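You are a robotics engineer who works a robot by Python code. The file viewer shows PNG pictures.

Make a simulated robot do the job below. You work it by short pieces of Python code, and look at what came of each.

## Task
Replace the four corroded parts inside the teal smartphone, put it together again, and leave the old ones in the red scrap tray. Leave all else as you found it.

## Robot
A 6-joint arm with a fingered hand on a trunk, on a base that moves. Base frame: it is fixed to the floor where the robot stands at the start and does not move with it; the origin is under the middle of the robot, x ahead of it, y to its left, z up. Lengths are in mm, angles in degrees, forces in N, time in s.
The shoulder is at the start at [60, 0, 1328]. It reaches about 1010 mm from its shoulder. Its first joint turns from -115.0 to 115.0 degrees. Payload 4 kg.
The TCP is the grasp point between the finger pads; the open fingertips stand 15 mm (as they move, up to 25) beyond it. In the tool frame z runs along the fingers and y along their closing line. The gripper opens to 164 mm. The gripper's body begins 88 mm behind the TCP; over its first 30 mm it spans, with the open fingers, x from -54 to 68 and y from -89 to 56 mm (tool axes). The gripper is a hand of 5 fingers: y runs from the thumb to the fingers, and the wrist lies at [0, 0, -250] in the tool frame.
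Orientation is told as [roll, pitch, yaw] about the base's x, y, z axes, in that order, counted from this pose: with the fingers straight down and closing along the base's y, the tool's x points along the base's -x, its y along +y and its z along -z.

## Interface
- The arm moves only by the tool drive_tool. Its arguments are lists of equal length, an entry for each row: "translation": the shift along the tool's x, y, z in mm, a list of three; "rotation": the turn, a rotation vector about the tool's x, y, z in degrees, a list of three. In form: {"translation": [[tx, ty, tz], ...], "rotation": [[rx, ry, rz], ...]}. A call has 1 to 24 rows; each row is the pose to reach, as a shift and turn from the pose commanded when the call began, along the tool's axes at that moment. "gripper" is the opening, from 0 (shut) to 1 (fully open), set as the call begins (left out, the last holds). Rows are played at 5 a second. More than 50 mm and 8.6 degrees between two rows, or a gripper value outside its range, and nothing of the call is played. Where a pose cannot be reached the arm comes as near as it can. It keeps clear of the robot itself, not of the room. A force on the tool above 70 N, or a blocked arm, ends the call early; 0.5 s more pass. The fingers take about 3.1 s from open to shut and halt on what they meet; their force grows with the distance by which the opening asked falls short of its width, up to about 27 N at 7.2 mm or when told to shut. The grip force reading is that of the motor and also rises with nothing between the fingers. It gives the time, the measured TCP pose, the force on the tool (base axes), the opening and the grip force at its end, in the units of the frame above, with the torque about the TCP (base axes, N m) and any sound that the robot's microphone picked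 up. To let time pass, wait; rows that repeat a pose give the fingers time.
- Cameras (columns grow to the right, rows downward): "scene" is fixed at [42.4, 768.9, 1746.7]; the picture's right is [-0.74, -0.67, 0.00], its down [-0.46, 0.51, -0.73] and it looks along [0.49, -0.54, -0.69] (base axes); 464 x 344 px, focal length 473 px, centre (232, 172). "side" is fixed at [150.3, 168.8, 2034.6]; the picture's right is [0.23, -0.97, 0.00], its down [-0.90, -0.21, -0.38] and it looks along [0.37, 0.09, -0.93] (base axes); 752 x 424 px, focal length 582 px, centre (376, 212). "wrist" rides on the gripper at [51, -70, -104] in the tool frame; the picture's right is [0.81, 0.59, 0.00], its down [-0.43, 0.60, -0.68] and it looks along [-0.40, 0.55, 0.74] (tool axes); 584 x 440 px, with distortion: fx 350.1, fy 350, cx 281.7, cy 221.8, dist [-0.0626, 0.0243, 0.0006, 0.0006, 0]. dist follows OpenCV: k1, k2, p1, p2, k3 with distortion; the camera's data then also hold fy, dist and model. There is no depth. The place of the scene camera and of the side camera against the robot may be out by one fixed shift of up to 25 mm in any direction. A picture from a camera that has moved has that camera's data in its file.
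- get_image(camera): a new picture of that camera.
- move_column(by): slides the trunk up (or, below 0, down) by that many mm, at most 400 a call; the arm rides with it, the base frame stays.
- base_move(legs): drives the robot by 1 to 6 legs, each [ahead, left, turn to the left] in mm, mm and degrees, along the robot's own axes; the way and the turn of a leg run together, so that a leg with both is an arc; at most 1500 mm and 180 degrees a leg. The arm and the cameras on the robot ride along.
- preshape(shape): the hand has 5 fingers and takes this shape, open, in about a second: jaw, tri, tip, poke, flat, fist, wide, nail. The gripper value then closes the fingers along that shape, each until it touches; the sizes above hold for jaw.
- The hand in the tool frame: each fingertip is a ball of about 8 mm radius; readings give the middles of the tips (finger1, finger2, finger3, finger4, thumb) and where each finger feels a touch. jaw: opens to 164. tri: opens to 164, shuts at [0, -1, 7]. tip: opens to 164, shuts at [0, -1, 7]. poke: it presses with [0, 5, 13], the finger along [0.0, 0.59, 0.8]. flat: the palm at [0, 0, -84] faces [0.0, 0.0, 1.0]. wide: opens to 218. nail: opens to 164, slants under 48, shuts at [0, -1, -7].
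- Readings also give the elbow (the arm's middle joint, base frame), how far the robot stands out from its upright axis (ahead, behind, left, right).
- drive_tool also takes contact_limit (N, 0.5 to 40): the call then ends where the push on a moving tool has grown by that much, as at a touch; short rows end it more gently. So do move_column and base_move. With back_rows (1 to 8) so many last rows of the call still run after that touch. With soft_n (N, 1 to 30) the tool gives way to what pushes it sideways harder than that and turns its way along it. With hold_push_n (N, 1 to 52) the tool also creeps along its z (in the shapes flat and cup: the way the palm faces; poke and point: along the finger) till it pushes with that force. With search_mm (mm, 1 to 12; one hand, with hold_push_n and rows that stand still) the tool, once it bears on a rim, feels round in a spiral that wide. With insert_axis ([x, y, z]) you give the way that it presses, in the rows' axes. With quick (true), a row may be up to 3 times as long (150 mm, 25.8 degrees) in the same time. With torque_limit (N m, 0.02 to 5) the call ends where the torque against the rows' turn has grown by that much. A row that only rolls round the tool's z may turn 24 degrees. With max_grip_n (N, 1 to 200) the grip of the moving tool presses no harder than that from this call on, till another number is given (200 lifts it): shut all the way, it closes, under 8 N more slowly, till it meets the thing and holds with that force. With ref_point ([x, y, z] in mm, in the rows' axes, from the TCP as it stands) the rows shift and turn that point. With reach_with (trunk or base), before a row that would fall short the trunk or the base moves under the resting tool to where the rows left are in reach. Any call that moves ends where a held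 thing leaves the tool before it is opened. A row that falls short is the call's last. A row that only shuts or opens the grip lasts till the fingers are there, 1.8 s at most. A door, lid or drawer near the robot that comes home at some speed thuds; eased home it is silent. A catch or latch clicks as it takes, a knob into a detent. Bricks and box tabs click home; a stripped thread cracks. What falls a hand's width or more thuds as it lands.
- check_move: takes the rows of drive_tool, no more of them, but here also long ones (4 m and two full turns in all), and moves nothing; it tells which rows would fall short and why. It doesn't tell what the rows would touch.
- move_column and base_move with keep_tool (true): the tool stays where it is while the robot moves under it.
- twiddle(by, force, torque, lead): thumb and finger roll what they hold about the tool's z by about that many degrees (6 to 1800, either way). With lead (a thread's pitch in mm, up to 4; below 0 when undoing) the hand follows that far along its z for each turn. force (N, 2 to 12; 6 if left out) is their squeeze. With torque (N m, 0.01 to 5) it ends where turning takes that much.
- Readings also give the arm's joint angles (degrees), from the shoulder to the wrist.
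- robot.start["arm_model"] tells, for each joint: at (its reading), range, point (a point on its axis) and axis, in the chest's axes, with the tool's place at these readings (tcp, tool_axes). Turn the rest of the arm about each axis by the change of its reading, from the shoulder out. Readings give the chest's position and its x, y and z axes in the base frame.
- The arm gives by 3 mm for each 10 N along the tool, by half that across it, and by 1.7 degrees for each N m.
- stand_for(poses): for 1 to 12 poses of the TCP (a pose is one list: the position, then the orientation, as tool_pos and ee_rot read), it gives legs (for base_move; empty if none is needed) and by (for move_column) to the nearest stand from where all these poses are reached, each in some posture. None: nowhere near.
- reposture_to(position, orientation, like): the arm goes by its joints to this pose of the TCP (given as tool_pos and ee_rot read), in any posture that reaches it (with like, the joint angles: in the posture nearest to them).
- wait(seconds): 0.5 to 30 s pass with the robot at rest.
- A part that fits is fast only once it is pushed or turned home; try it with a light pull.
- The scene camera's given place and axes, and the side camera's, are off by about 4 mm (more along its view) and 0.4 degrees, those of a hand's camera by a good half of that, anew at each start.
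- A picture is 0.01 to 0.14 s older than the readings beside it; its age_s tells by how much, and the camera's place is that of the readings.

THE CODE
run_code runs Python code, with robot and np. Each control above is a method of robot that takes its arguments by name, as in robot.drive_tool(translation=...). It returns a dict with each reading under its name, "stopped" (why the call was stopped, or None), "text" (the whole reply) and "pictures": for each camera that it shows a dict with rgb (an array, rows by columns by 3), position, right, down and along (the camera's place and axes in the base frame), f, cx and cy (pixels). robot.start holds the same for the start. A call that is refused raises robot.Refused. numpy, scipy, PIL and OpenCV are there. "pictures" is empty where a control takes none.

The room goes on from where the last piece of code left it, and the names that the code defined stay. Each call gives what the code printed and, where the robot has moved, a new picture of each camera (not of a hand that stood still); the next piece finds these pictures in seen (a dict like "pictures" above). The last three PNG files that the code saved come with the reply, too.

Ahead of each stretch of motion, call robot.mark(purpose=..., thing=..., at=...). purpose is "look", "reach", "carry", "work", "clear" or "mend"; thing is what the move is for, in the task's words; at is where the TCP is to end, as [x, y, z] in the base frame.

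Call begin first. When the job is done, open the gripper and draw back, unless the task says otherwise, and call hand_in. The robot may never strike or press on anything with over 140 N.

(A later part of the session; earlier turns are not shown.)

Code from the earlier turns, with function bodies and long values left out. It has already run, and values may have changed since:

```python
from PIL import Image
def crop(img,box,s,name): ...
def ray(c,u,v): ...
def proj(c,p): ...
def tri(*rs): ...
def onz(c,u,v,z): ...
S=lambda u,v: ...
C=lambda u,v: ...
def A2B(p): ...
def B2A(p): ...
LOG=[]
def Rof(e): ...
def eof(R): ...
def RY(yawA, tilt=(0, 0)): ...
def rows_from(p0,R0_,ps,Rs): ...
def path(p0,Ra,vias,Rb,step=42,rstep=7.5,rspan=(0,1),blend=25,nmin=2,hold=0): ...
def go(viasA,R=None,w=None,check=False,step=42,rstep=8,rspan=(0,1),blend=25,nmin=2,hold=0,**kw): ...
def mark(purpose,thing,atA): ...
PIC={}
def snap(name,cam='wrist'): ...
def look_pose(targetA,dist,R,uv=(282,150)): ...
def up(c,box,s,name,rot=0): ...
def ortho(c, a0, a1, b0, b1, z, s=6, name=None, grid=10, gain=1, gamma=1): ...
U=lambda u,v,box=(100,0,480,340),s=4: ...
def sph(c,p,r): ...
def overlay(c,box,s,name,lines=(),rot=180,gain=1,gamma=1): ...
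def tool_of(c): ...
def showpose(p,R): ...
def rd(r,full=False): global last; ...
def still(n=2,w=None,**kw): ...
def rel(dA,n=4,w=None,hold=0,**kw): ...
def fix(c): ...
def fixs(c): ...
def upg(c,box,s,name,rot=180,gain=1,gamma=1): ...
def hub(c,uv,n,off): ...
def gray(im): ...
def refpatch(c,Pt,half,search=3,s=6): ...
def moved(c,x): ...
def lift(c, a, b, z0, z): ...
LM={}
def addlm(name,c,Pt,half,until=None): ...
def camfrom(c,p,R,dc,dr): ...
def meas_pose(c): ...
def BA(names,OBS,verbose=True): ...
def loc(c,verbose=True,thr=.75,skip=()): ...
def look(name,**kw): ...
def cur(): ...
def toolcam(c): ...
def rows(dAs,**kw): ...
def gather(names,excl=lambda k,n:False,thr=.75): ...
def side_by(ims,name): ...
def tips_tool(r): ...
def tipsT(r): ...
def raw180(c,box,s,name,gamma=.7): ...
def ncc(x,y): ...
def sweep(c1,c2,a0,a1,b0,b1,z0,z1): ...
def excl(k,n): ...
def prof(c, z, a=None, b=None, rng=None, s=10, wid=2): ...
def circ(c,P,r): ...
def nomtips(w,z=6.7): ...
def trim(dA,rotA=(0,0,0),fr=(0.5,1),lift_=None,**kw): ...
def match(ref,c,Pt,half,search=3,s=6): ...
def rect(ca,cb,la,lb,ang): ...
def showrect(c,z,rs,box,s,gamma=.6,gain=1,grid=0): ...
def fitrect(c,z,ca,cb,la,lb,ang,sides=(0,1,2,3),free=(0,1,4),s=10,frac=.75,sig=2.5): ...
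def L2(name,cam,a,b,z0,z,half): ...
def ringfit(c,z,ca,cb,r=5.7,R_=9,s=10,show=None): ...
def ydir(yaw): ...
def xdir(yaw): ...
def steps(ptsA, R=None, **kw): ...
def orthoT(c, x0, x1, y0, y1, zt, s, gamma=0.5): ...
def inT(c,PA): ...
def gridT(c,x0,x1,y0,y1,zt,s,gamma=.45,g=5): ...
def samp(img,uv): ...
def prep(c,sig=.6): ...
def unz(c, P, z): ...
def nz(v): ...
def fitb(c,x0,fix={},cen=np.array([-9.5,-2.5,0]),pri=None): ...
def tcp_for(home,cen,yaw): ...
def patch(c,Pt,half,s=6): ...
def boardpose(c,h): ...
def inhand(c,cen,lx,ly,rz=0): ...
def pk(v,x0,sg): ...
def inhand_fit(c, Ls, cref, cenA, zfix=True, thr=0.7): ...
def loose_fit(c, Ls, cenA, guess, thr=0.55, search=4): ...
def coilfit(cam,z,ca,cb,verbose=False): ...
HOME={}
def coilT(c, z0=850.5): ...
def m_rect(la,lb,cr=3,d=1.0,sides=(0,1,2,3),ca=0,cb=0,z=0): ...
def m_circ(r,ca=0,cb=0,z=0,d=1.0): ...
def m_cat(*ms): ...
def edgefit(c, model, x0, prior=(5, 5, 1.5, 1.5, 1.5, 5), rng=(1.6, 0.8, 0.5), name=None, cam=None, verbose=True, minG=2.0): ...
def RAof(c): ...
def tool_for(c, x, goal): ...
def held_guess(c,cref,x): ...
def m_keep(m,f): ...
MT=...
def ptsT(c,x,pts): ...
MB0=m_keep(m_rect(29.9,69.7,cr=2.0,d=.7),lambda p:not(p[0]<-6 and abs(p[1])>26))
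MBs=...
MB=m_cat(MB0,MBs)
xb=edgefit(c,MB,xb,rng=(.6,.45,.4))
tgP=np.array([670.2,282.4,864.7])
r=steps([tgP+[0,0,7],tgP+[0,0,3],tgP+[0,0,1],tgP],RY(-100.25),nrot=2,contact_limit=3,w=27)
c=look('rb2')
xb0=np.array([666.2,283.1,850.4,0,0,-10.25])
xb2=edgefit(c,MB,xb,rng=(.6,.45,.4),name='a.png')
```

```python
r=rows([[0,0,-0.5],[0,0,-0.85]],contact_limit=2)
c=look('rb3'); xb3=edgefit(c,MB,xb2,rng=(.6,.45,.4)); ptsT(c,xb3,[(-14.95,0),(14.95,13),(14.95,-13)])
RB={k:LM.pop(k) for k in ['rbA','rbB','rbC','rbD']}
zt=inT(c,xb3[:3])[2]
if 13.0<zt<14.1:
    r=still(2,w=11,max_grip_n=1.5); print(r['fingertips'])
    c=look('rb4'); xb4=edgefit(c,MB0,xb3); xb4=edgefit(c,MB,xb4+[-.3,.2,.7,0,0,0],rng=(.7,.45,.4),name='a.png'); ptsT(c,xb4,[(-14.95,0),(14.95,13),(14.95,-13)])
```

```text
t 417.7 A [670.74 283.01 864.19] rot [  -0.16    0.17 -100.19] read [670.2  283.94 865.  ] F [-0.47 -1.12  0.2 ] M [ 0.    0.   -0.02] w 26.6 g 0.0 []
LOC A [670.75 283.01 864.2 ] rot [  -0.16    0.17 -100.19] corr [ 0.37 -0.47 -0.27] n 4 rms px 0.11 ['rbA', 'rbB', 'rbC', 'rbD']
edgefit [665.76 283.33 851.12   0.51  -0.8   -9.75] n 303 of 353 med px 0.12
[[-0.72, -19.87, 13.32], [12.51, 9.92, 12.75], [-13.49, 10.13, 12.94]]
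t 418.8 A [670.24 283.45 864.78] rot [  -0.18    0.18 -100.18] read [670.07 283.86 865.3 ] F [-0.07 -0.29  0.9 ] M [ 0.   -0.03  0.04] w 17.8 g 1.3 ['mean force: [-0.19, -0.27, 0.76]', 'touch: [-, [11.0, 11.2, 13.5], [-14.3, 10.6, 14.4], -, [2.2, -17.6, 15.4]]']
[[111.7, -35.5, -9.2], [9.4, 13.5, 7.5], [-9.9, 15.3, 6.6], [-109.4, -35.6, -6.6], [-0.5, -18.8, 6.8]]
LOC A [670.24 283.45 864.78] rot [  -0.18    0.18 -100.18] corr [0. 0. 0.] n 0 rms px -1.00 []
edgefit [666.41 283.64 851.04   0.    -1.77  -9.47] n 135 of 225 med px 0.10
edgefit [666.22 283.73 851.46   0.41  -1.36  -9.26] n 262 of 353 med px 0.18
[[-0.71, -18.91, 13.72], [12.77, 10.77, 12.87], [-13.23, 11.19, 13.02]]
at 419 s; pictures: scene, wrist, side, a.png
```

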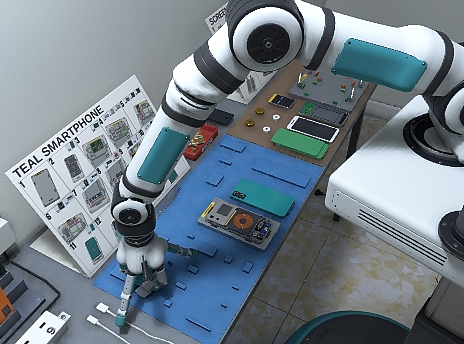

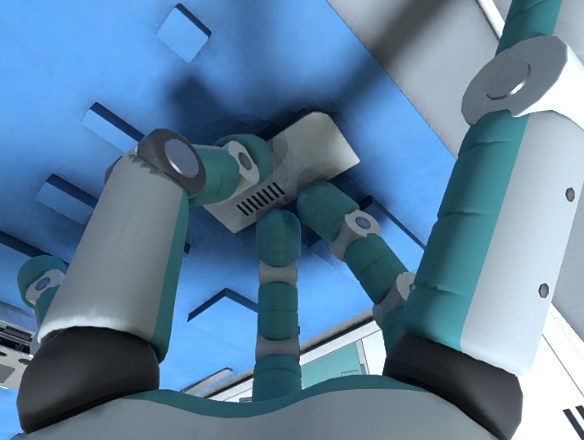

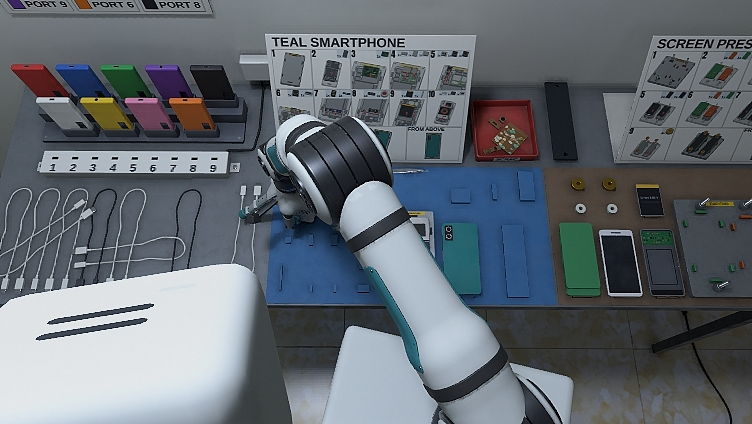

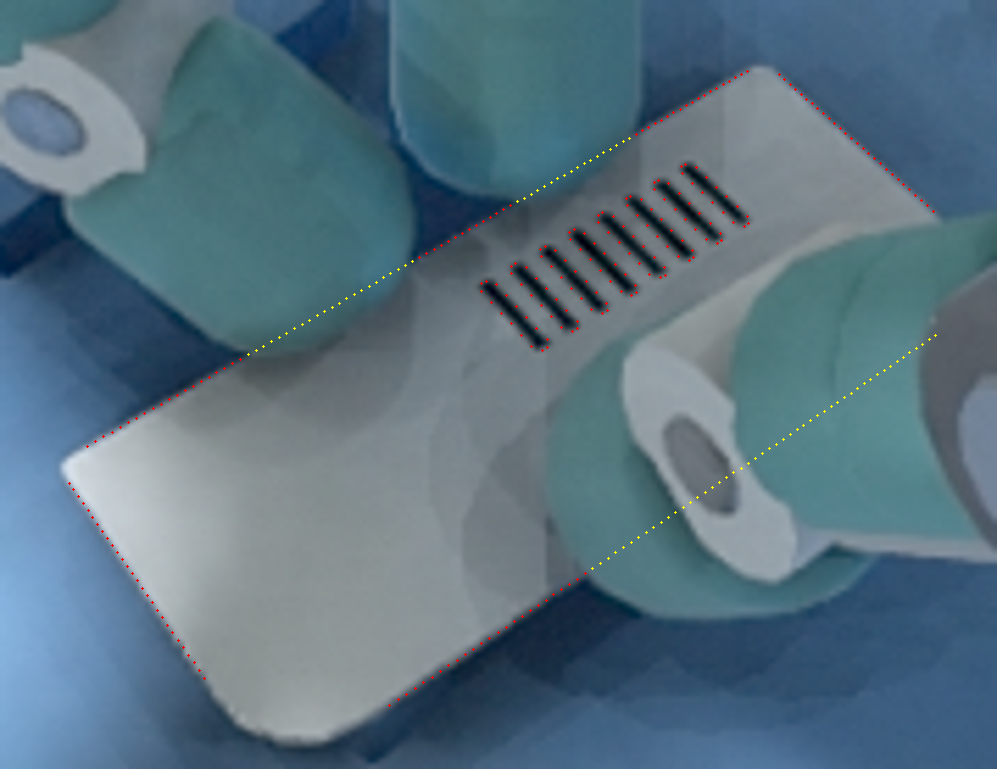

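```python
mark('carry','bottom plate',[670.4,283.3,878])
r=rows([[0,0,1.5],[0,0,6],[0,0,13]],w=10,max_grip_n=2.2)
c=look('rb5'); print(r['fingertips'])
g=held_guess(c,PIC['rb4'],xb4); print(np.round(g,2))
xb5=edgefit(c,MB0,g); xb5=edgefit(c,MB,xb5+[-.15,.1,.35,0,0,0],rng=(.7,.45,.4),name='a.png'); ptsT(c,xb5,[(-14.95,0),(14.95,13),(14.95,-13)])
```

```text
t 419.9 A [671.3  282.82 878.09] rot [  -0.17    0.22 -100.17] read [671.99 282.38 878.7 ] F [ 0.18 -0.56 -0.4 ] M [-0.03 -0.01 -0.02] w 18.1 g 2.2 ['touch: [-, [10.9, 11.4, 15.6], [-14.3, 11.3, 15.1], -, [3.1, -18.1, 15.0]]']
LOC A [671.3  282.82 878.09] rot [  -0.17    0.22 -100.17] corr [0. 0. 0.] n 0 rms px -1.00 []
[[109.3, -35.3, -7.7], [8.7, 13.5, 7.5], [-10.2, 13.8, 5.9], [-108.7, -34.1, -6.9], [-0.5, -18.8, 6.8]]
[667.28 283.12 864.77   0.45  -1.37  -9.25]
edgefit [667.14 283.05 864.74  -0.24  -2.21 -10.02] n 125 of 225 med px 0.10
edgefit [666.98 283.13 865.14   0.14  -1.8   -9.8 ] n 252 of 353 med px 0.18
[[-0.61, -19.2, 13.48], [12.59, 10.59, 12.44], [-13.41, 10.76, 12.47]]
at 420 s; pictures: scene, wrist, side, a.png
```

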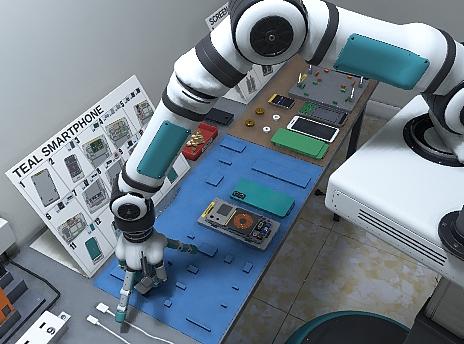

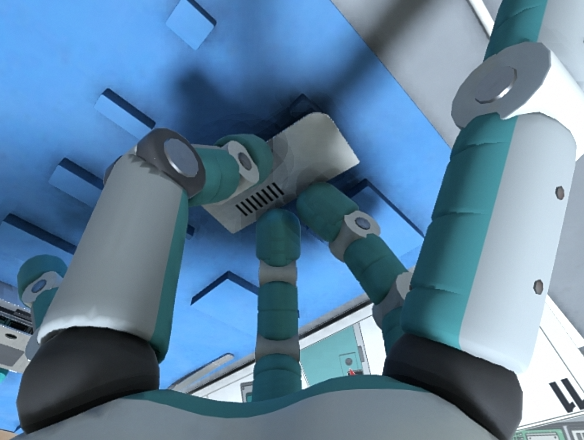

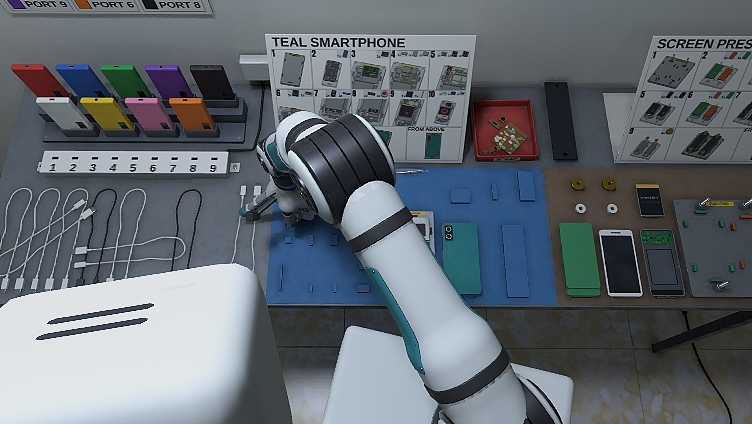

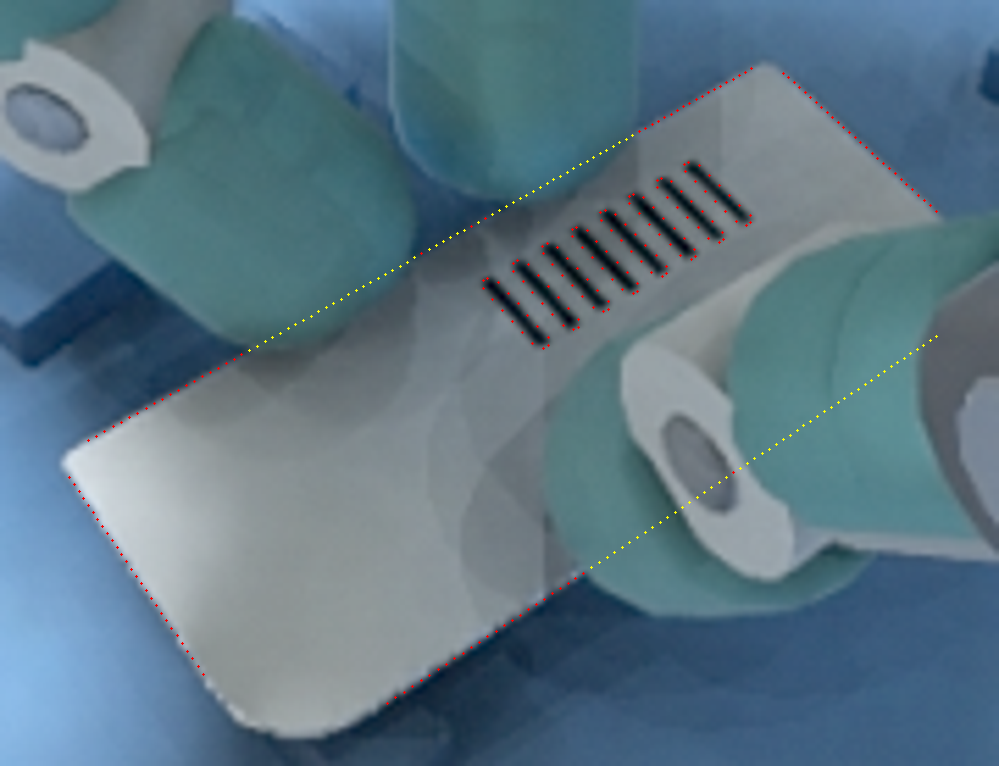

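```python
goalP=np.array([517.8,34.9,871.6,0.4,-1.5,0.23])
P,Rg=tool_for(PIC['rb5'],xb5,goalP); print(showpose(A2B(P),Rg))
vias=[[664,272,887],[560,120,890],[P[0]+5,P[1]+22,890],P+[0,0,3],P]
go(vias,Rg,step=19,blend=12,rspan=(0.03,.75),check=True)
mark('carry','bottom plate',P)
r=go(vias,Rg,step=19,blend=12,rspan=(0.03,.75))
c=look('rb6'); print(r['fingertips'])
g=held_guess(c,PIC['rb5'],xb5); print(np.round(g,2))
xb6=edgefit(c,MB,g,rng=(.6,.45,.4),name='a.png')
```

```text
A [522.17  35.32 884.54] rot [ -0.45   0.33 -90.14]
21 every row is in reach
fingertips at the last pose, as now bent (base frame): [[440.0, 253.0, 892.0], [510.0, 167.0, 877.0], [514.0, 148.0, 878.0], [488.0, 42.0, 891.0], [481.0, 151.0, 877.0]]
t 424.4 A [521.03  36.1  884.59] rot [ -0.46   0.09 -90.44] read [520.27  36.59 884.4 ] F [ 0.03 -0.31  0.2 ] M [-0.   -0.02 -0.01] w 18.1 g 2.0 ['touch: [-, [10.4, 11.5, 15.0], [-13.9, 11.0, 15.0], -, [3.3, -18.5, 15.0]]']
LOC A [521.03  36.1  884.59] rot [ -0.46   0.09 -90.44] corr [ 0.39 -0.39  0.24] n 4 rms px 0.07 ['scNL', 'scNL9', 'clampNL1', 'clampNL2']
[[109.3, -35.3, -7.7], [8.7, 13.5, 7.5], [-10.2, 13.8, 5.9], [-106.6, -35.1, -6.3], [-0.5, -18.8, 6.8]]
[516.66  35.65 871.66   0.16  -1.49  -0.06]
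edgefit [516.68  35.61 871.9    0.23  -0.46  -0.16] n 248 of 353 med px 0.22
at 424 s; pictures: scene, wrist, side, a.png
```

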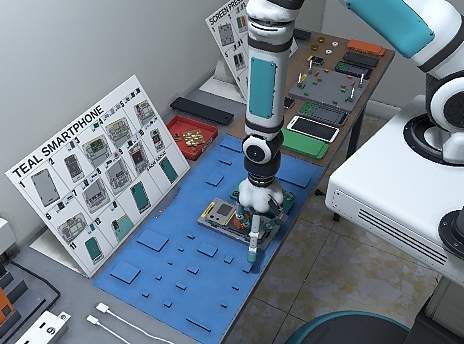

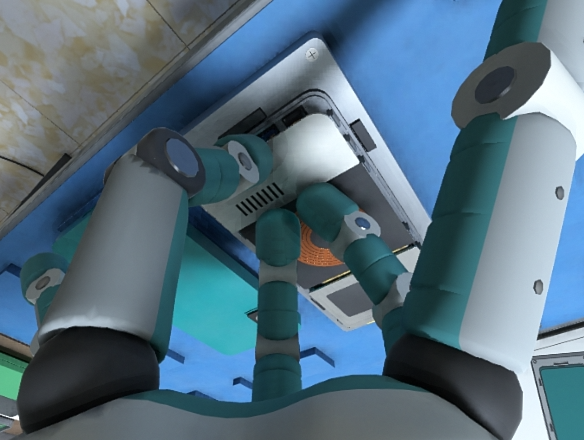

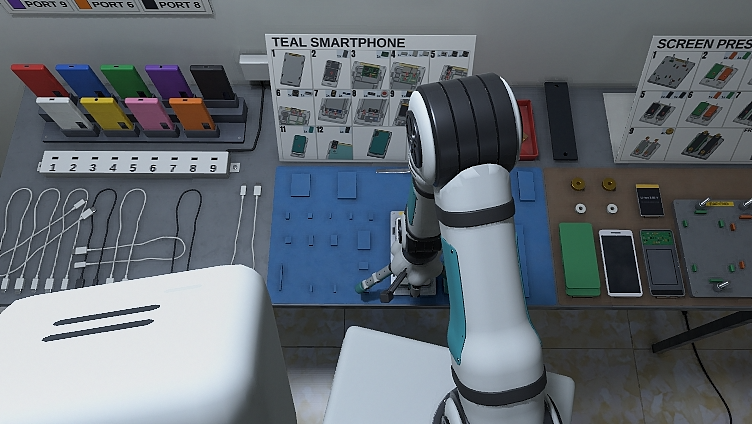

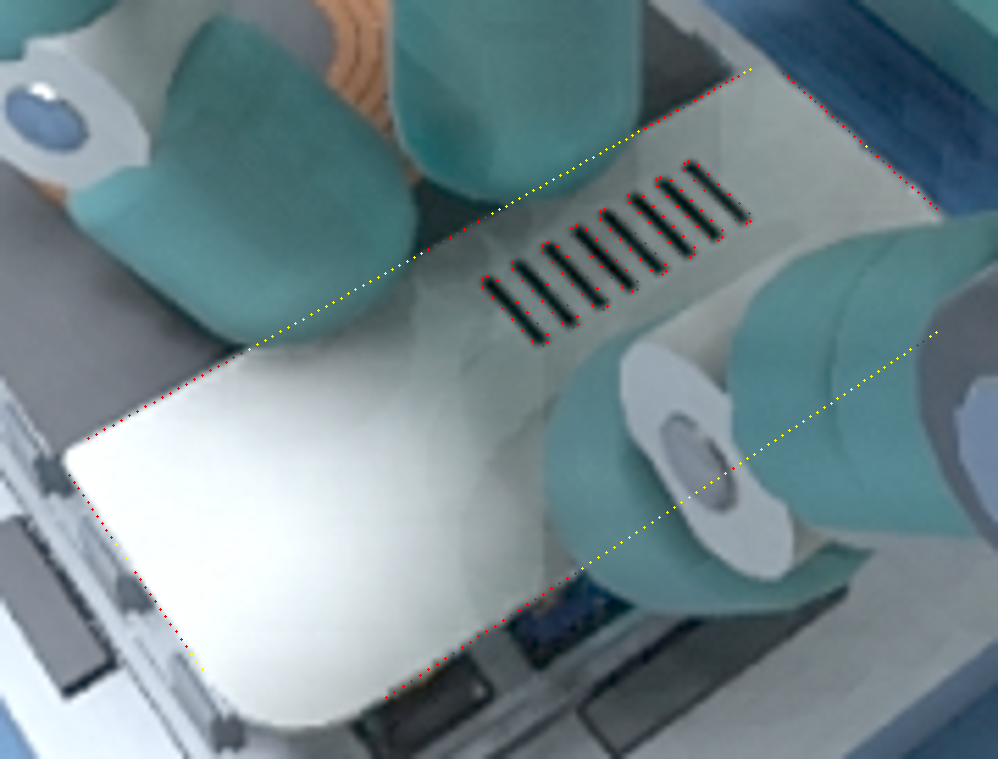

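```python
mark('carry','bottom plate',[522.1,35.4,881])
r=trim([0.85,-0.6,-2.9],(0.1,0,0.2),fr=(0.55,0.85,1),contact_limit=2)
c=look('rb7'); print(r['fingertips'])
g=held_guess(c,PIC['rb6'],xb6); print(np.round(g,2))
xb7=edgefit(c,MB,g,rng=(.6,.45,.4),name='a.png')
```

```text
t 425.4 A [522.1   35.85 881.78] rot [ -0.46   0.07 -90.49] read [521.26  35.54 881.7 ] F [ 1.27 -0.3   0.1 ] M [ 0.03  0.   -0.01] w 18.1 g 1.8 ['touch: [-, [10.1, 11.1, 14.5], [-13.6, 11.2, 15.4], -, [2.8, -18.1, 15.3]]']
LOC A [522.1   35.85 881.78] rot [ -0.46   0.07 -90.49] corr [ 0.83 -0.13  0.1 ] n 4 rms px 0.07 ['scNL', 'scNL9', 'clampNL1', 'clampNL2']
[[109.3, -35.3, -7.7], [8.7, 13.5, 7.5], [-10.2, 13.8, 5.9], [-106.6, -35.1, -6.3], [-0.5, -18.8, 6.8]]
[517.76  35.36 869.09   0.21  -0.47  -0.21]
edgefit [517.72  35.45 869.21   0.85  -0.18   0.11] n 246 of 353 med px 0.22
at 425 s; pictures: scene, wrist, side, a.png
```

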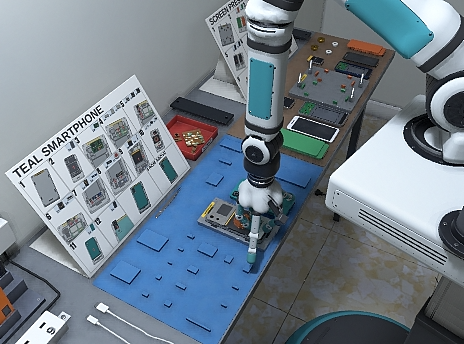

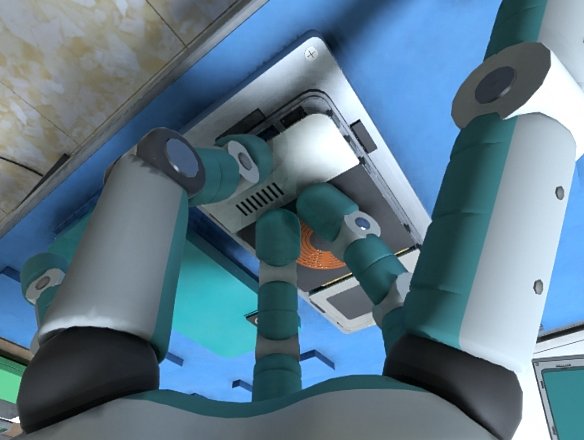

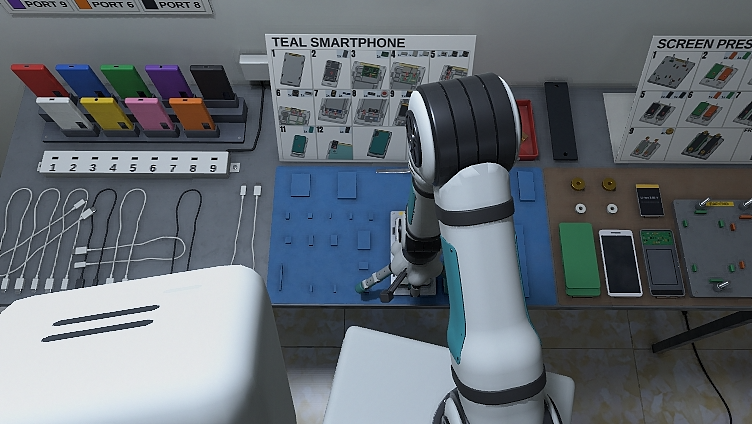

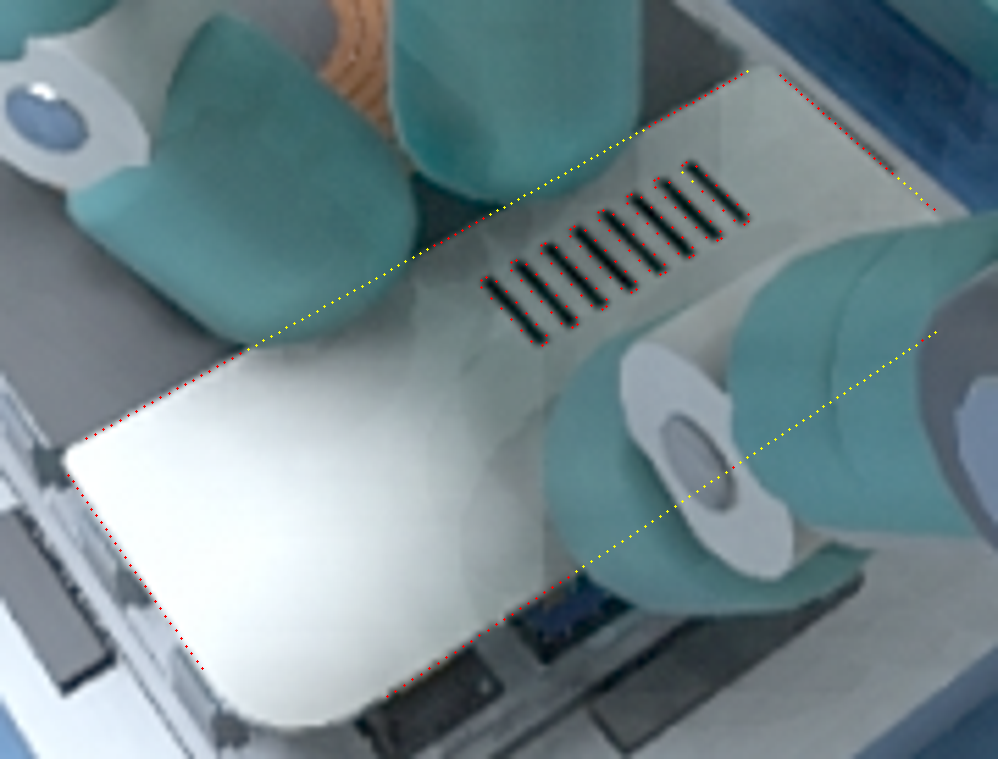

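```python
r=rows([[0.05,-0.45,-0.3],[0.05,-0.5,-0.8],[0.05,-0.5,-1.2]],contact_limit=1.5)
c=look('rb8'); print(r['fingertips'])
g=held_guess(c,PIC['rb6'],xb6); print(np.round(g,2))
xb8=edgefit(c,MB,g,rng=(.6,.45,.4),name='a.png')
```

```text
t 426.6 A [522.19  34.78 881.29] rot [ -0.46   0.12 -90.46] read [521.6   34.84 880.2 ] F [-0.37  0.6   0.7 ] M [ 0.02  0.01 -0.01] w 18.1 g 2.4 ['touch: [-, [9.4, 12.0, 14.9], [-13.5, 10.9, 14.8], -, [3.1, -17.8, 14.7]]', "stopped in row 3: the force on the tool changed by as much as was asked; the commanded pose now lies on the row's line, as far along as the tool got"]
LOC A [522.19  34.78 881.29] rot [ -0.46   0.12 -90.46] corr [ 0.34 -0.    0.11] n 4 rms px 0.06 ['scNL', 'scNL9', 'clampNL1', 'clampNL2']
[[109.3, -35.3, -7.7], [8.7, 13.5, 7.5], [-10.2, 13.8, 5.9], [-106.6, -35.1, -6.3], [-0.5, -18.8, 6.8]]
[517.84  34.3  868.6    0.26  -0.46  -0.19]
edgefit [517.84  34.27 868.45   0.63  -0.42   0.09] n 235 of 353 med px 0.20
at 427 s; pictures: scene, wrist, side, a.png
```

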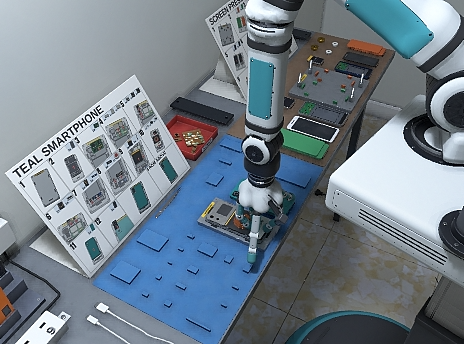

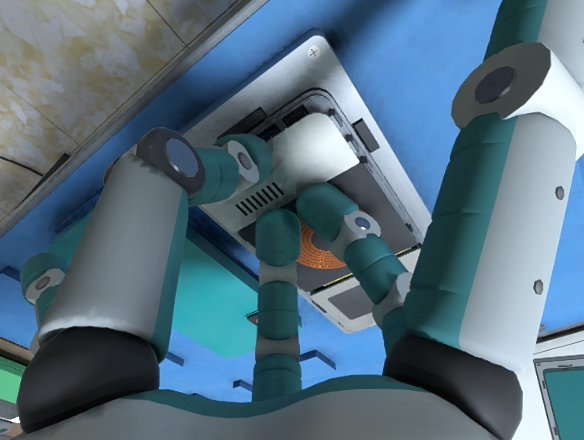

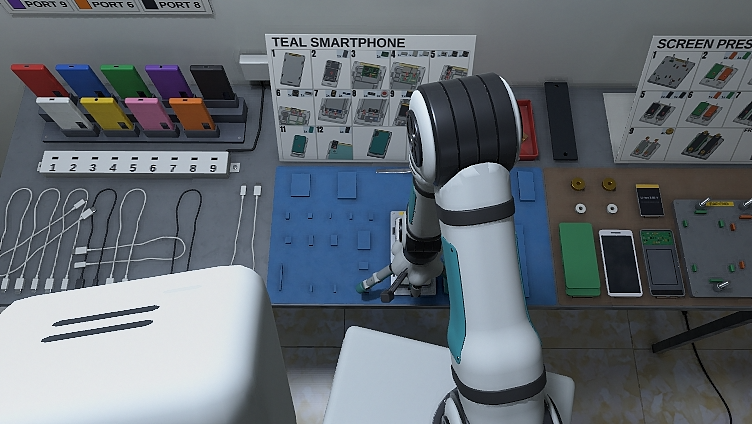

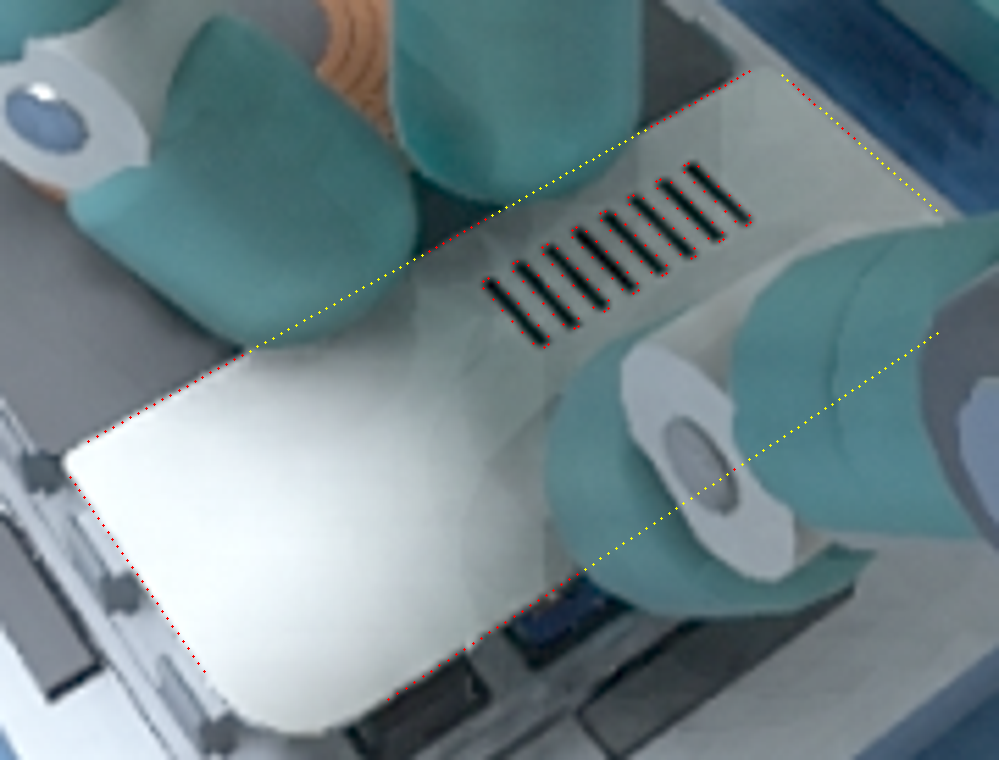

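```python
r=rows([[0,0.25,-0.1],[0,0.35,-0.3]],contact_limit=2.5)
c=look('rb9')
g=held_guess(c,PIC['rb6'],xb6); print(np.round(g,2))
xb9=edgefit(c,MB,g,rng=(.6,.45,.4),name='a.png')
if abs(xb9[0]-517.8)<0.6 and abs(xb9[1]-34.9)<0.45:
    mark('clear','bottom plate',[522.2,35.3,886])
    r=still(2,w=22.5)
    r=rows([[0,0,2.2],[0,0,4.5]])
    c=look('rb10'); xb10=edgefit(c,MB0,[518,34.8,867,0,0,0]); xb10=edgefit(c,MB,xb10+[-.15,.1,.35,0,0,0],rng=(.6,.45,.4),name='a.png')
```

```text
t 427.2 A [522.19  34.78 881.27] rot [ -0.46   0.12 -90.46] read [521.6   34.84 880.2 ] F [-0.19  0.05  0.2 ] M [ 0.02  0.01 -0.01] w 18.1 g 2.3 ['touch: [-, [9.6, 12.5, 15.6], [-13.9, 11.0, 15.4], -, [2.8, -17.5, 14.6]]']
LOC A [522.19  34.78 881.27] rot [ -0.46   0.12 -90.46] corr [ 0.34 -0.    0.09] n 4 rms px 0.05 ['scNL', 'scNL9', 'clampNL1', 'clampNL2']
[517.85  34.31 868.58   0.26  -0.46  -0.18]
edgefit [517.83  34.28 868.43   0.62  -0.45   0.07] n 233 of 353 med px 0.20
at 427 s; pictures: scene, wrist, side, a.png
```

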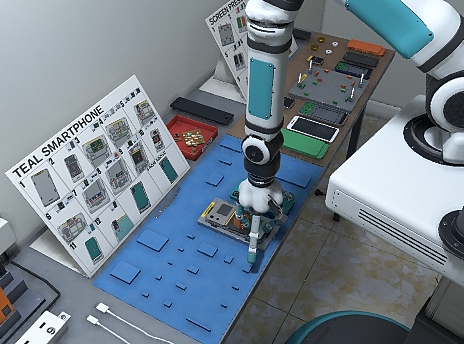

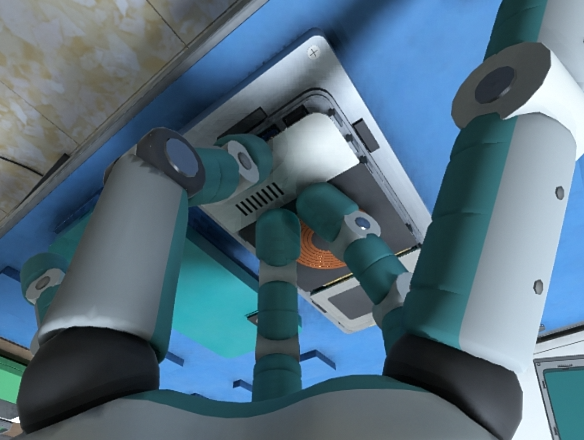

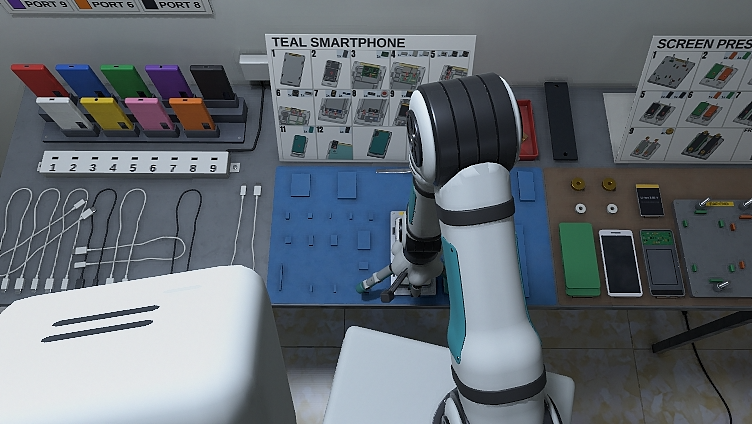

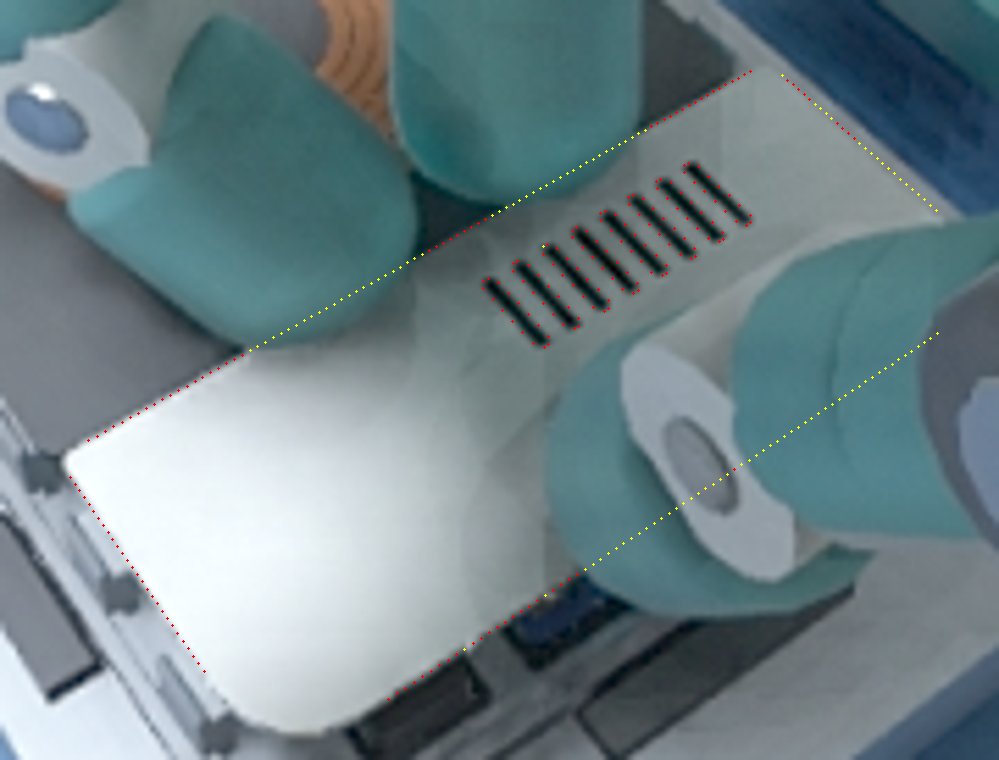

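```python
r=rows([[0,0.3,-0.35]],contact_limit=2.5)
c=look('rb9')
g=held_guess(c,PIC['rb6'],xb6); print(np.round(g,2))
xb9=edgefit(c,MB,g,rng=(.6,.45,.4),name='a.png')
if abs(xb9[0]-517.8)<0.6 and abs(xb9[1]-34.9)<0.5:
    mark('clear','bottom plate',[522.2,35.3,886])
    r=still(2,w=22.5)
    r=rows([[0,0,2.2],[0,0,4.5]])
    c=look('rb10'); xb10=edgefit(c,MB0,[518,34.8,867,0,0,0]); xb10=edgefit(c,MB,xb10+[-.15,.1,.35,0,0,0],rng=(.6,.45,.4),name='a.png')
```

```text
t 427.7 A [522.3   35.83 881.  ] rot [ -0.38   0.12 -90.4 ] read [520.64  36.4  880.4 ] F [ 0.72 -1.3   1.  ] M [0.01 0.02 0.02] w 18.0 g 2.2 ['touch: [-, [9.1, 11.9, 14.3], [-13.8, 10.4, 15.2], -, [2.0, -18.0, 15.1]]']
LOC A [522.3   35.83 881.  ] rot [ -0.38   0.12 -90.4 ] corr [ 0.88 -0.46  0.78] n 4 rms px 0.11 ['scNL', 'scNL9', 'clampNL1', 'clampNL2']
[517.97  35.34 868.3    0.26  -0.54  -0.12]
edgefit [517.83  34.97 868.25   0.89  -0.85   0.04] n 235 of 353 med px 0.18
t 428.6 A [522.14  35.92 880.67] rot [ -0.34   0.11 -90.46] read [520.56  36.52 880.  ] F [ 0.3  -0.48  1.  ] M [-0.04  0.03  0.02] w 23.2 g 0.1 ['mean force: [0.06, 0.39, 0.58]']
t 429.3 A [521.97  35.86 884.97] rot [ -0.3    0.24 -90.49] read [521.53  36.71 883.8 ] F [-0.03  0.73  0.  ] M [ 0.01 -0.    0.02] w 23.2 g 0.1 []
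LOC A [521.97  35.86 884.97] rot [ -0.3    0.24 -90.49] corr [ 0.93 -0.77  0.53] n 4 rms px 0.11 ['scNL', 'scNL9', 'clampNL1', 'clampNL2']
edgefit [517.53  35.06 867.17   0.22  -0.89  -0.3 ] n 171 of 225 med px 0.10
edgefit [517.19  35.17 867.86   0.79  -0.18   0.04] n 298 of 353 med px 0.19
at 429 s; pictures: scene, wrist, side, a.png
```

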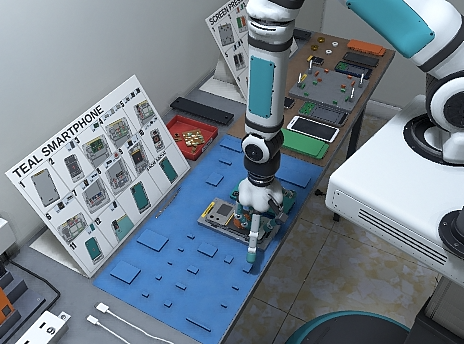

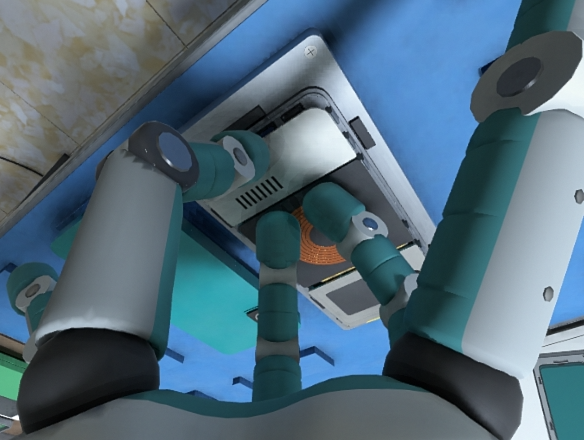

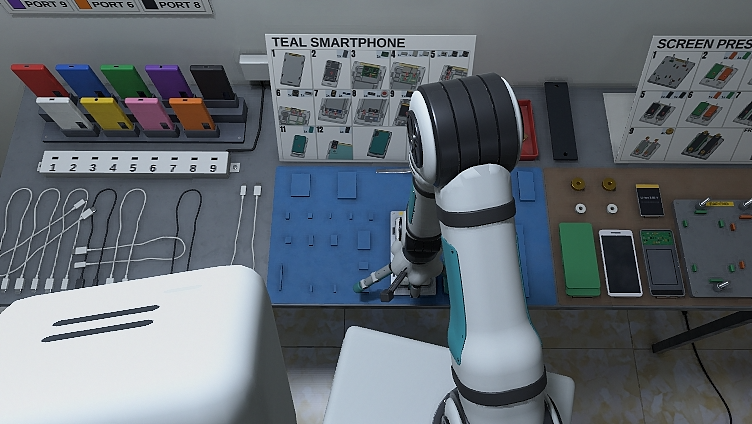

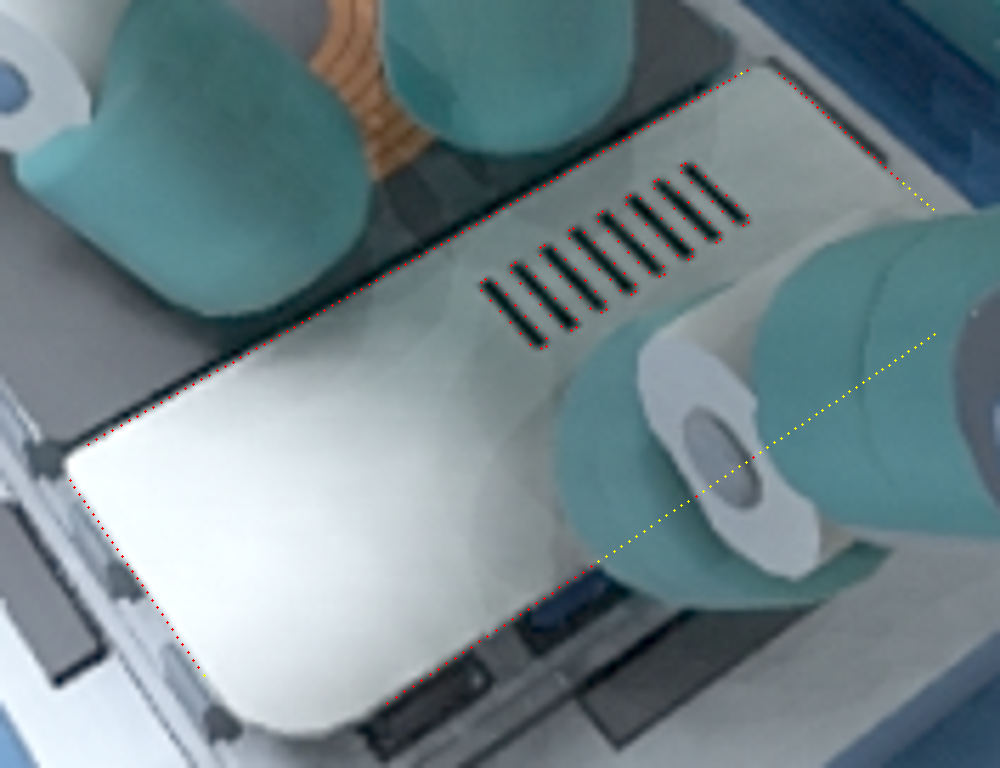

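```python
mark('work','bottom plate',[521.7,35,880])
r=rows([[-0.3,-0.4,-0.2],[-0.5,-0.8,-0.4]],w=9.5,max_grip_n=10)
r=rows([[0,0,-1.0],[0,0,-1.8],[0.1,0,-2.5],[0.25,0,-3.2],[0.4,0,-3.9],[0.4,0,-4.5],[0.4,0,-5.0]],contact_limit=10)
c=look('rb11'); xb11=edgefit(c,MB0,[517.8,34.9,865.7,0,0,0],name='a.png')
```

```text
t 430.6 A [522.12  34.73 885.46] rot [ -0.35   0.19 -90.5 ] read [520.32  34.63 885.7 ] F [-0.04 -0.61  0.6 ] M [ 0.01  0.01 -0.01] w 12.7 g 2.9 []
t 432.2 A [522.49  35.05 880.77] rot [ -0.33   0.1  -90.41] read [522.33  35.29 879.6 ] F [-0.01  0.82  2.9 ] M [ 0.   -0.03 -0.02] w 10.5 g 0.1 ['touch: [-, [5.4, 8.9, 13.4], [-4.8, 8.2, 14.0], -, -]', 'heard: snap']
LOC A [522.49  35.05 880.76] rot [ -0.33   0.1  -90.41] corr [ 0.1  -0.41  0.12] n 4 rms px 0.12 ['scNL', 'scNL9', 'clampNL1', 'clampNL2']
edgefit [517.96  34.88 865.99   0.32  -0.08  -0.33] n 112 of 225 med px 0.18
at 432 s; pictures: scene, wrist, side, a.png
```

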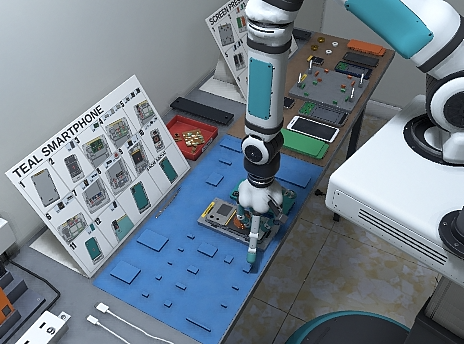

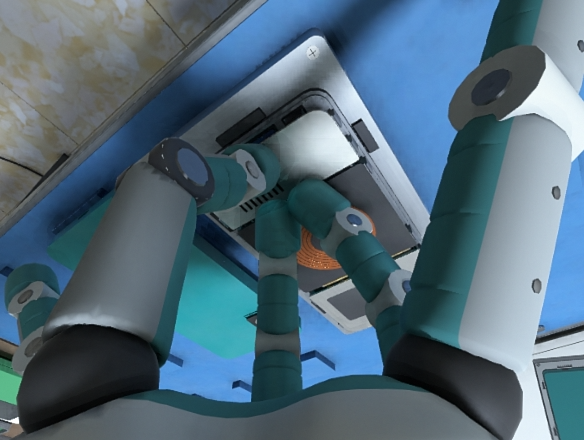

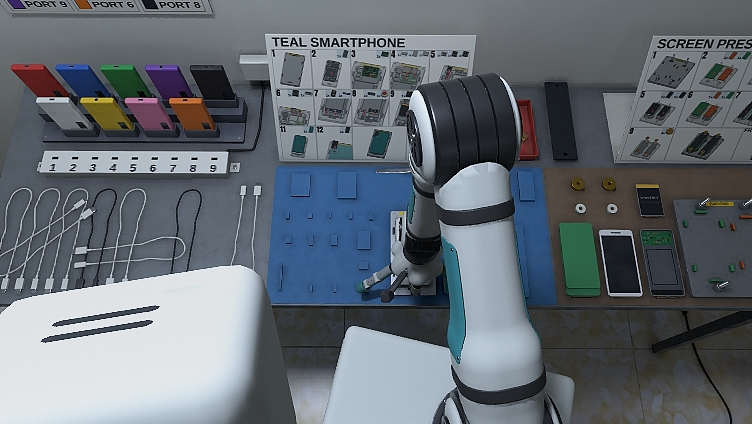

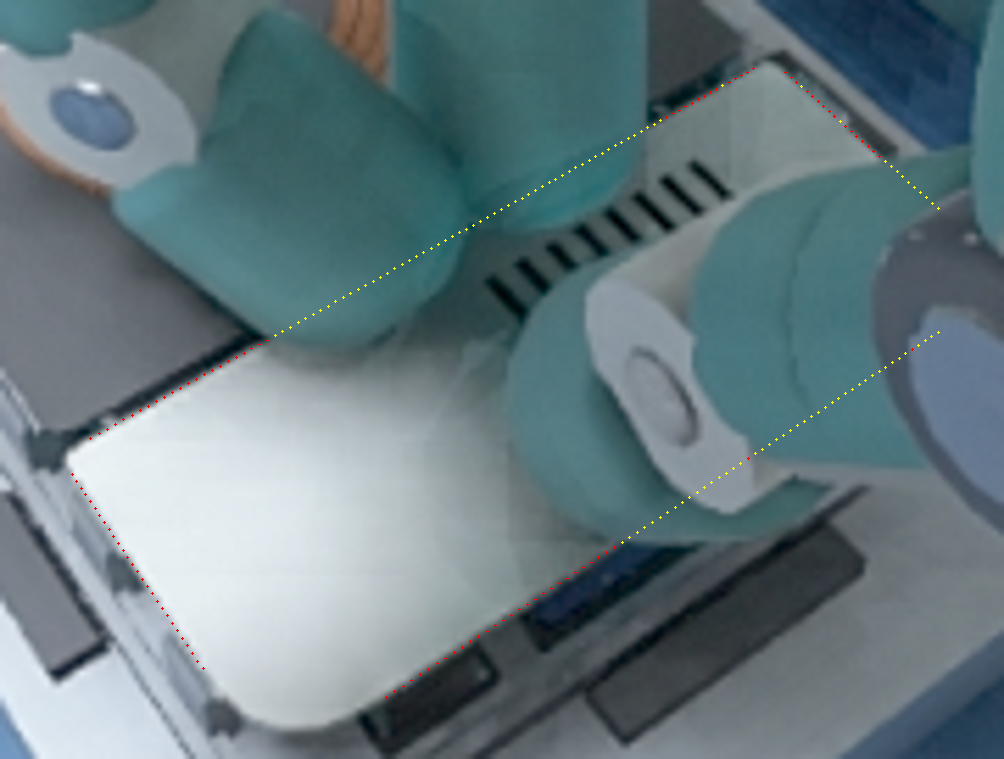

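```python
for L in LOG:
    p=B2A(L['tool_pos'])
    t=[l for l in L['text'].split('\n') if l.startswith(('touch','heard'))]
    if L['time']<50 and p[2]<900: print(L['time'],L['shape'],np.round(p,1),L['ee_rot'],'w',L['width'],'g',L['grasp_force'],np.round(B2A(L['force']),1),t,[L['fingertips'][i] for i in (0,1,2,4)] if t else '')
ims=[raw180(PIC[n],(0,0,584,440),1.2,None,gamma=.75) for n in ['ph2','cov_grip4','cov_carry','cov_down']]
W,H=ims[0].size;O=Image.new('RGB',(2*W,2*H))
for i,I in enumerate(ims): O.paste(I,((i%2)*W,(i//2)*H))
O.save('a.png')
s11=snap('side11','side')
# side picture with the hand away from the cover
print(list(seen.keys()))
ortho(fixs(PIC['side8']),470,680,-140,100,858,4,'b.png',20,gamma=.7)
```

```text
12.3 nail [579.1  43.7 883. ] [0.0, 0.2, 13.2] w 99.4 g 0.2 [-0.3  0.1  0.3] [] 
13.3 nail [580.2  43.  866.9] [-0.1, 0.2, 13.7] w 99.6 g 0.0 [-0.5 -0.6  0.7] [] 
14.4 nail [581.2  42.2 867.5] [-0.1, 0.2, 13.7] w 86.9 g 14.0 [0.6 0.2 2.1] ['touch: [-, [32.4, 40.2, 14.5], [-32.8, 39.2, 15.3], -, [-0.2, -46.7, 8.0]]'] [[110.3, -36.2, -8.6], [30.0, 42.2, 6.9], [-30.6, 40.5, 6.6], [0.0, -51.4, 5.9]]
16.4 nail [579.6  42.3 877.8] [-0.1, 0.3, 13.6] w 69.4 g 14.3 [ 0.1 -0.8 -6.3] ['touch: [-, [25.1, 31.6, 13.7], [-24.6, 30.2, 13.5], -, [-3.7, -44.4, 14.8]]'] [[100.4, -31.4, -0.8], [21.6, 33.8, 4.5], [-22.1, 35.0, 4.7], [0.3, -42.2, 5.4]]
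17.4 tri [580.8  42.1 880.8] [-0.1, 0.2, 13.7] w 152.0 g 0.1 [-0.3  0.8  0.8] [] 
19.4 tri [579.2  41.6 868.6] [-0.1, 0.3, 13.2] w 100.4 g 0.1 [ 0.8 -0.2  0.9] [] 
20.4 tri [579.4  41.5 867.5] [0.1, 0.0, 13.1] w 92.7 g 0.1 [0.3 2.9 3.2] ['touch: [-, [30.8, 39.0, 14.1], [-30.8, 39.4, 13.6], -, [0.0, -54.6, 12.7]]'] [[112.9, -36.2, -11.6], [29.9, 42.0, 6.7], [-29.5, 42.3, 6.5], [0.4, -57.6, 6.5]]
22.2 tri [578.8  40.6 868.4] [0.3, -0.1, 13.2] w 84.6 g 27.0 [-0.7  6.6 -3.7] ['touch: [-, [26.9, 39.9, 14.9], [-26.9, 39.5, 15.1], -, [-0.3, -50.9, 11.7]]'] [[96.3, -31.0, 1.9], [23.4, 43.3, 6.5], [-23.4, 42.3, 5.8], [0.1, -51.0, 6.2]]
24.0 tri [579.9  41.8 869.7] [0.1, -0.1, 13.1] w 87.6 g 3.6 [ 0.2  3.8 -0.1] ['touch: [-, [30.8, 40.7, 15.6], [-31.1, 38.2, 14.7], -, -]'] [[102.9, -32.3, -2.4], [26.7, 41.7, 7.2], [-27.3, 42.3, 5.3], [0.3, -53.1, 6.0]]
29.1 tri [579.8  40.  871.2] [0.1, -0.2, 13.1] w 82.3 g 5.7 [-0.8  4.9  0.3] ['touch: [-, [26.8, 32.1, 5.9], [-25.8, 32.7, 6.4], -, [-0.2, -42.9, 5.5]]'] [[98.5, -31.9, 1.1], [27.2, 38.6, 5.7], [-25.8, 39.3, 6.1], [-0.4, -49.0, 6.4]]
30.2 tri [579.1  41.2 870.1] [0.1, -0.1, 13.1] w 81.7 g 3.8 [-0.9  3.   3.1] ['touch: [-, [26.5, 32.1, 8.1], [-25.0, 32.1, 6.9], -, [0.3, -44.0, 6.1]]'] [[100.2, -32.3, -0.2], [26.4, 37.9, 6.8], [-25.7, 37.6, 7.0], [-0.3, -50.0, 6.3]]
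31.3 tri [579.   41.2 869.7] [0.0, -0.1, 13.1] w 78.0 g 27.0 [-0.7  2.3  2.4] ['touch: [-, [23.2, 32.7, 6.9], [-23.7, 31.7, 5.9], -, [-0.1, -44.1, 6.0]]'] [[100.3, -33.2, 0.4], [24.2, 36.5, 5.6], [-24.7, 36.5, 5.5], [-0.8, -49.0, 5.6]]
32.2 tri [579.   41.1 870.2] [0.1, -0.1, 13.1] w 77.9 g 26.7 [ 0.3  4.8 -0.4] ['touch: [-, [23.8, 32.3, 6.2], [-23.6, 32.1, 6.2], -, [0.5, -44.1, 5.9]]'] [[93.1, -29.7, 4.3], [24.2, 36.5, 5.6], [-24.7, 36.5, 5.5], [0.5, -47.8, 6.2]]
33.2 tri [578.   41.2 874.7] [0.0, -0.2, 13.1] w 77.9 g 27.1 [ 0.6  3.9 -0.5] ['touch: [[82.1, -28.7, 3.9], [23.7, 31.9, 6.1], [-23.9, 32.3, 5.6], -, [0.2, -43.8, 6.3]]', 'heard: pop'] [[89.8, -28.9, 5.1], [24.2, 36.5, 5.6], [-24.7, 36.5, 5.5], [-0.4, -48.8, 5.9]]
35.7 tri [567.1 -71.4 871.3] [0.0, 0.2, 13.1] w 77.7 g 27.1 [ 0.6 -0.1  0.3] ['touch: [-, [23.8, 30.3, 5.6], [-24.5, 30.1, 5.6], -, [0.1, -46.4, 6.0]]'] [[90.2, -29.7, 5.8], [24.1, 35.0, 6.1], [-24.8, 35.8, 5.6], [-0.3, -50.8, 6.1]]
37.4 tri [566.  -68.7 861.7] [0.0, 0.1, 13.1] w 78.4 g 26.4 [ 1.1 -0.3  0.1] ['touch: [-, [24.6, 28.9, 6.2], [-25.8, 29.0, 5.7], -, [-0.3, -47.0, 5.8]]'] [[90.2, -29.7, 5.8], [25.2, 33.9, 6.5], [-24.9, 34.1, 6.4], [-0.3, -50.8, 6.1]]
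38.9 tri [565.9 -68.8 861.6] [0.0, 0.1, 13.1] w 96.2 g 0.1 [-0.8  0.4 -0.8] [] 
41.1 tri [566.8  38.6 898.4] [-0.1, 0.2, 13.7] w 94.6 g 0.0 [ 0.1 -0.3  0. ] [] 
42.0 nail [566.8  38.6 898.4] [-0.1, 0.2, 13.7] w 156.0 g 0.0 [-0.3 -0.4  0.2] [] 
45.4 nail [632.5  34.9 895.1] [0.0, 0.2, -76.7] w 48.3 g 0.0 [-0.1  0.2  1. ] [] 
46.3 tri [632.4  35.2 895.2] [0.0, 0.1, -76.6] w 157.1 g 0.0 [ 0.1 -0.4 -0.2] [] 
['scene', 'wrist', 'side']
at 432 s; pictures: a.png, b.png
```

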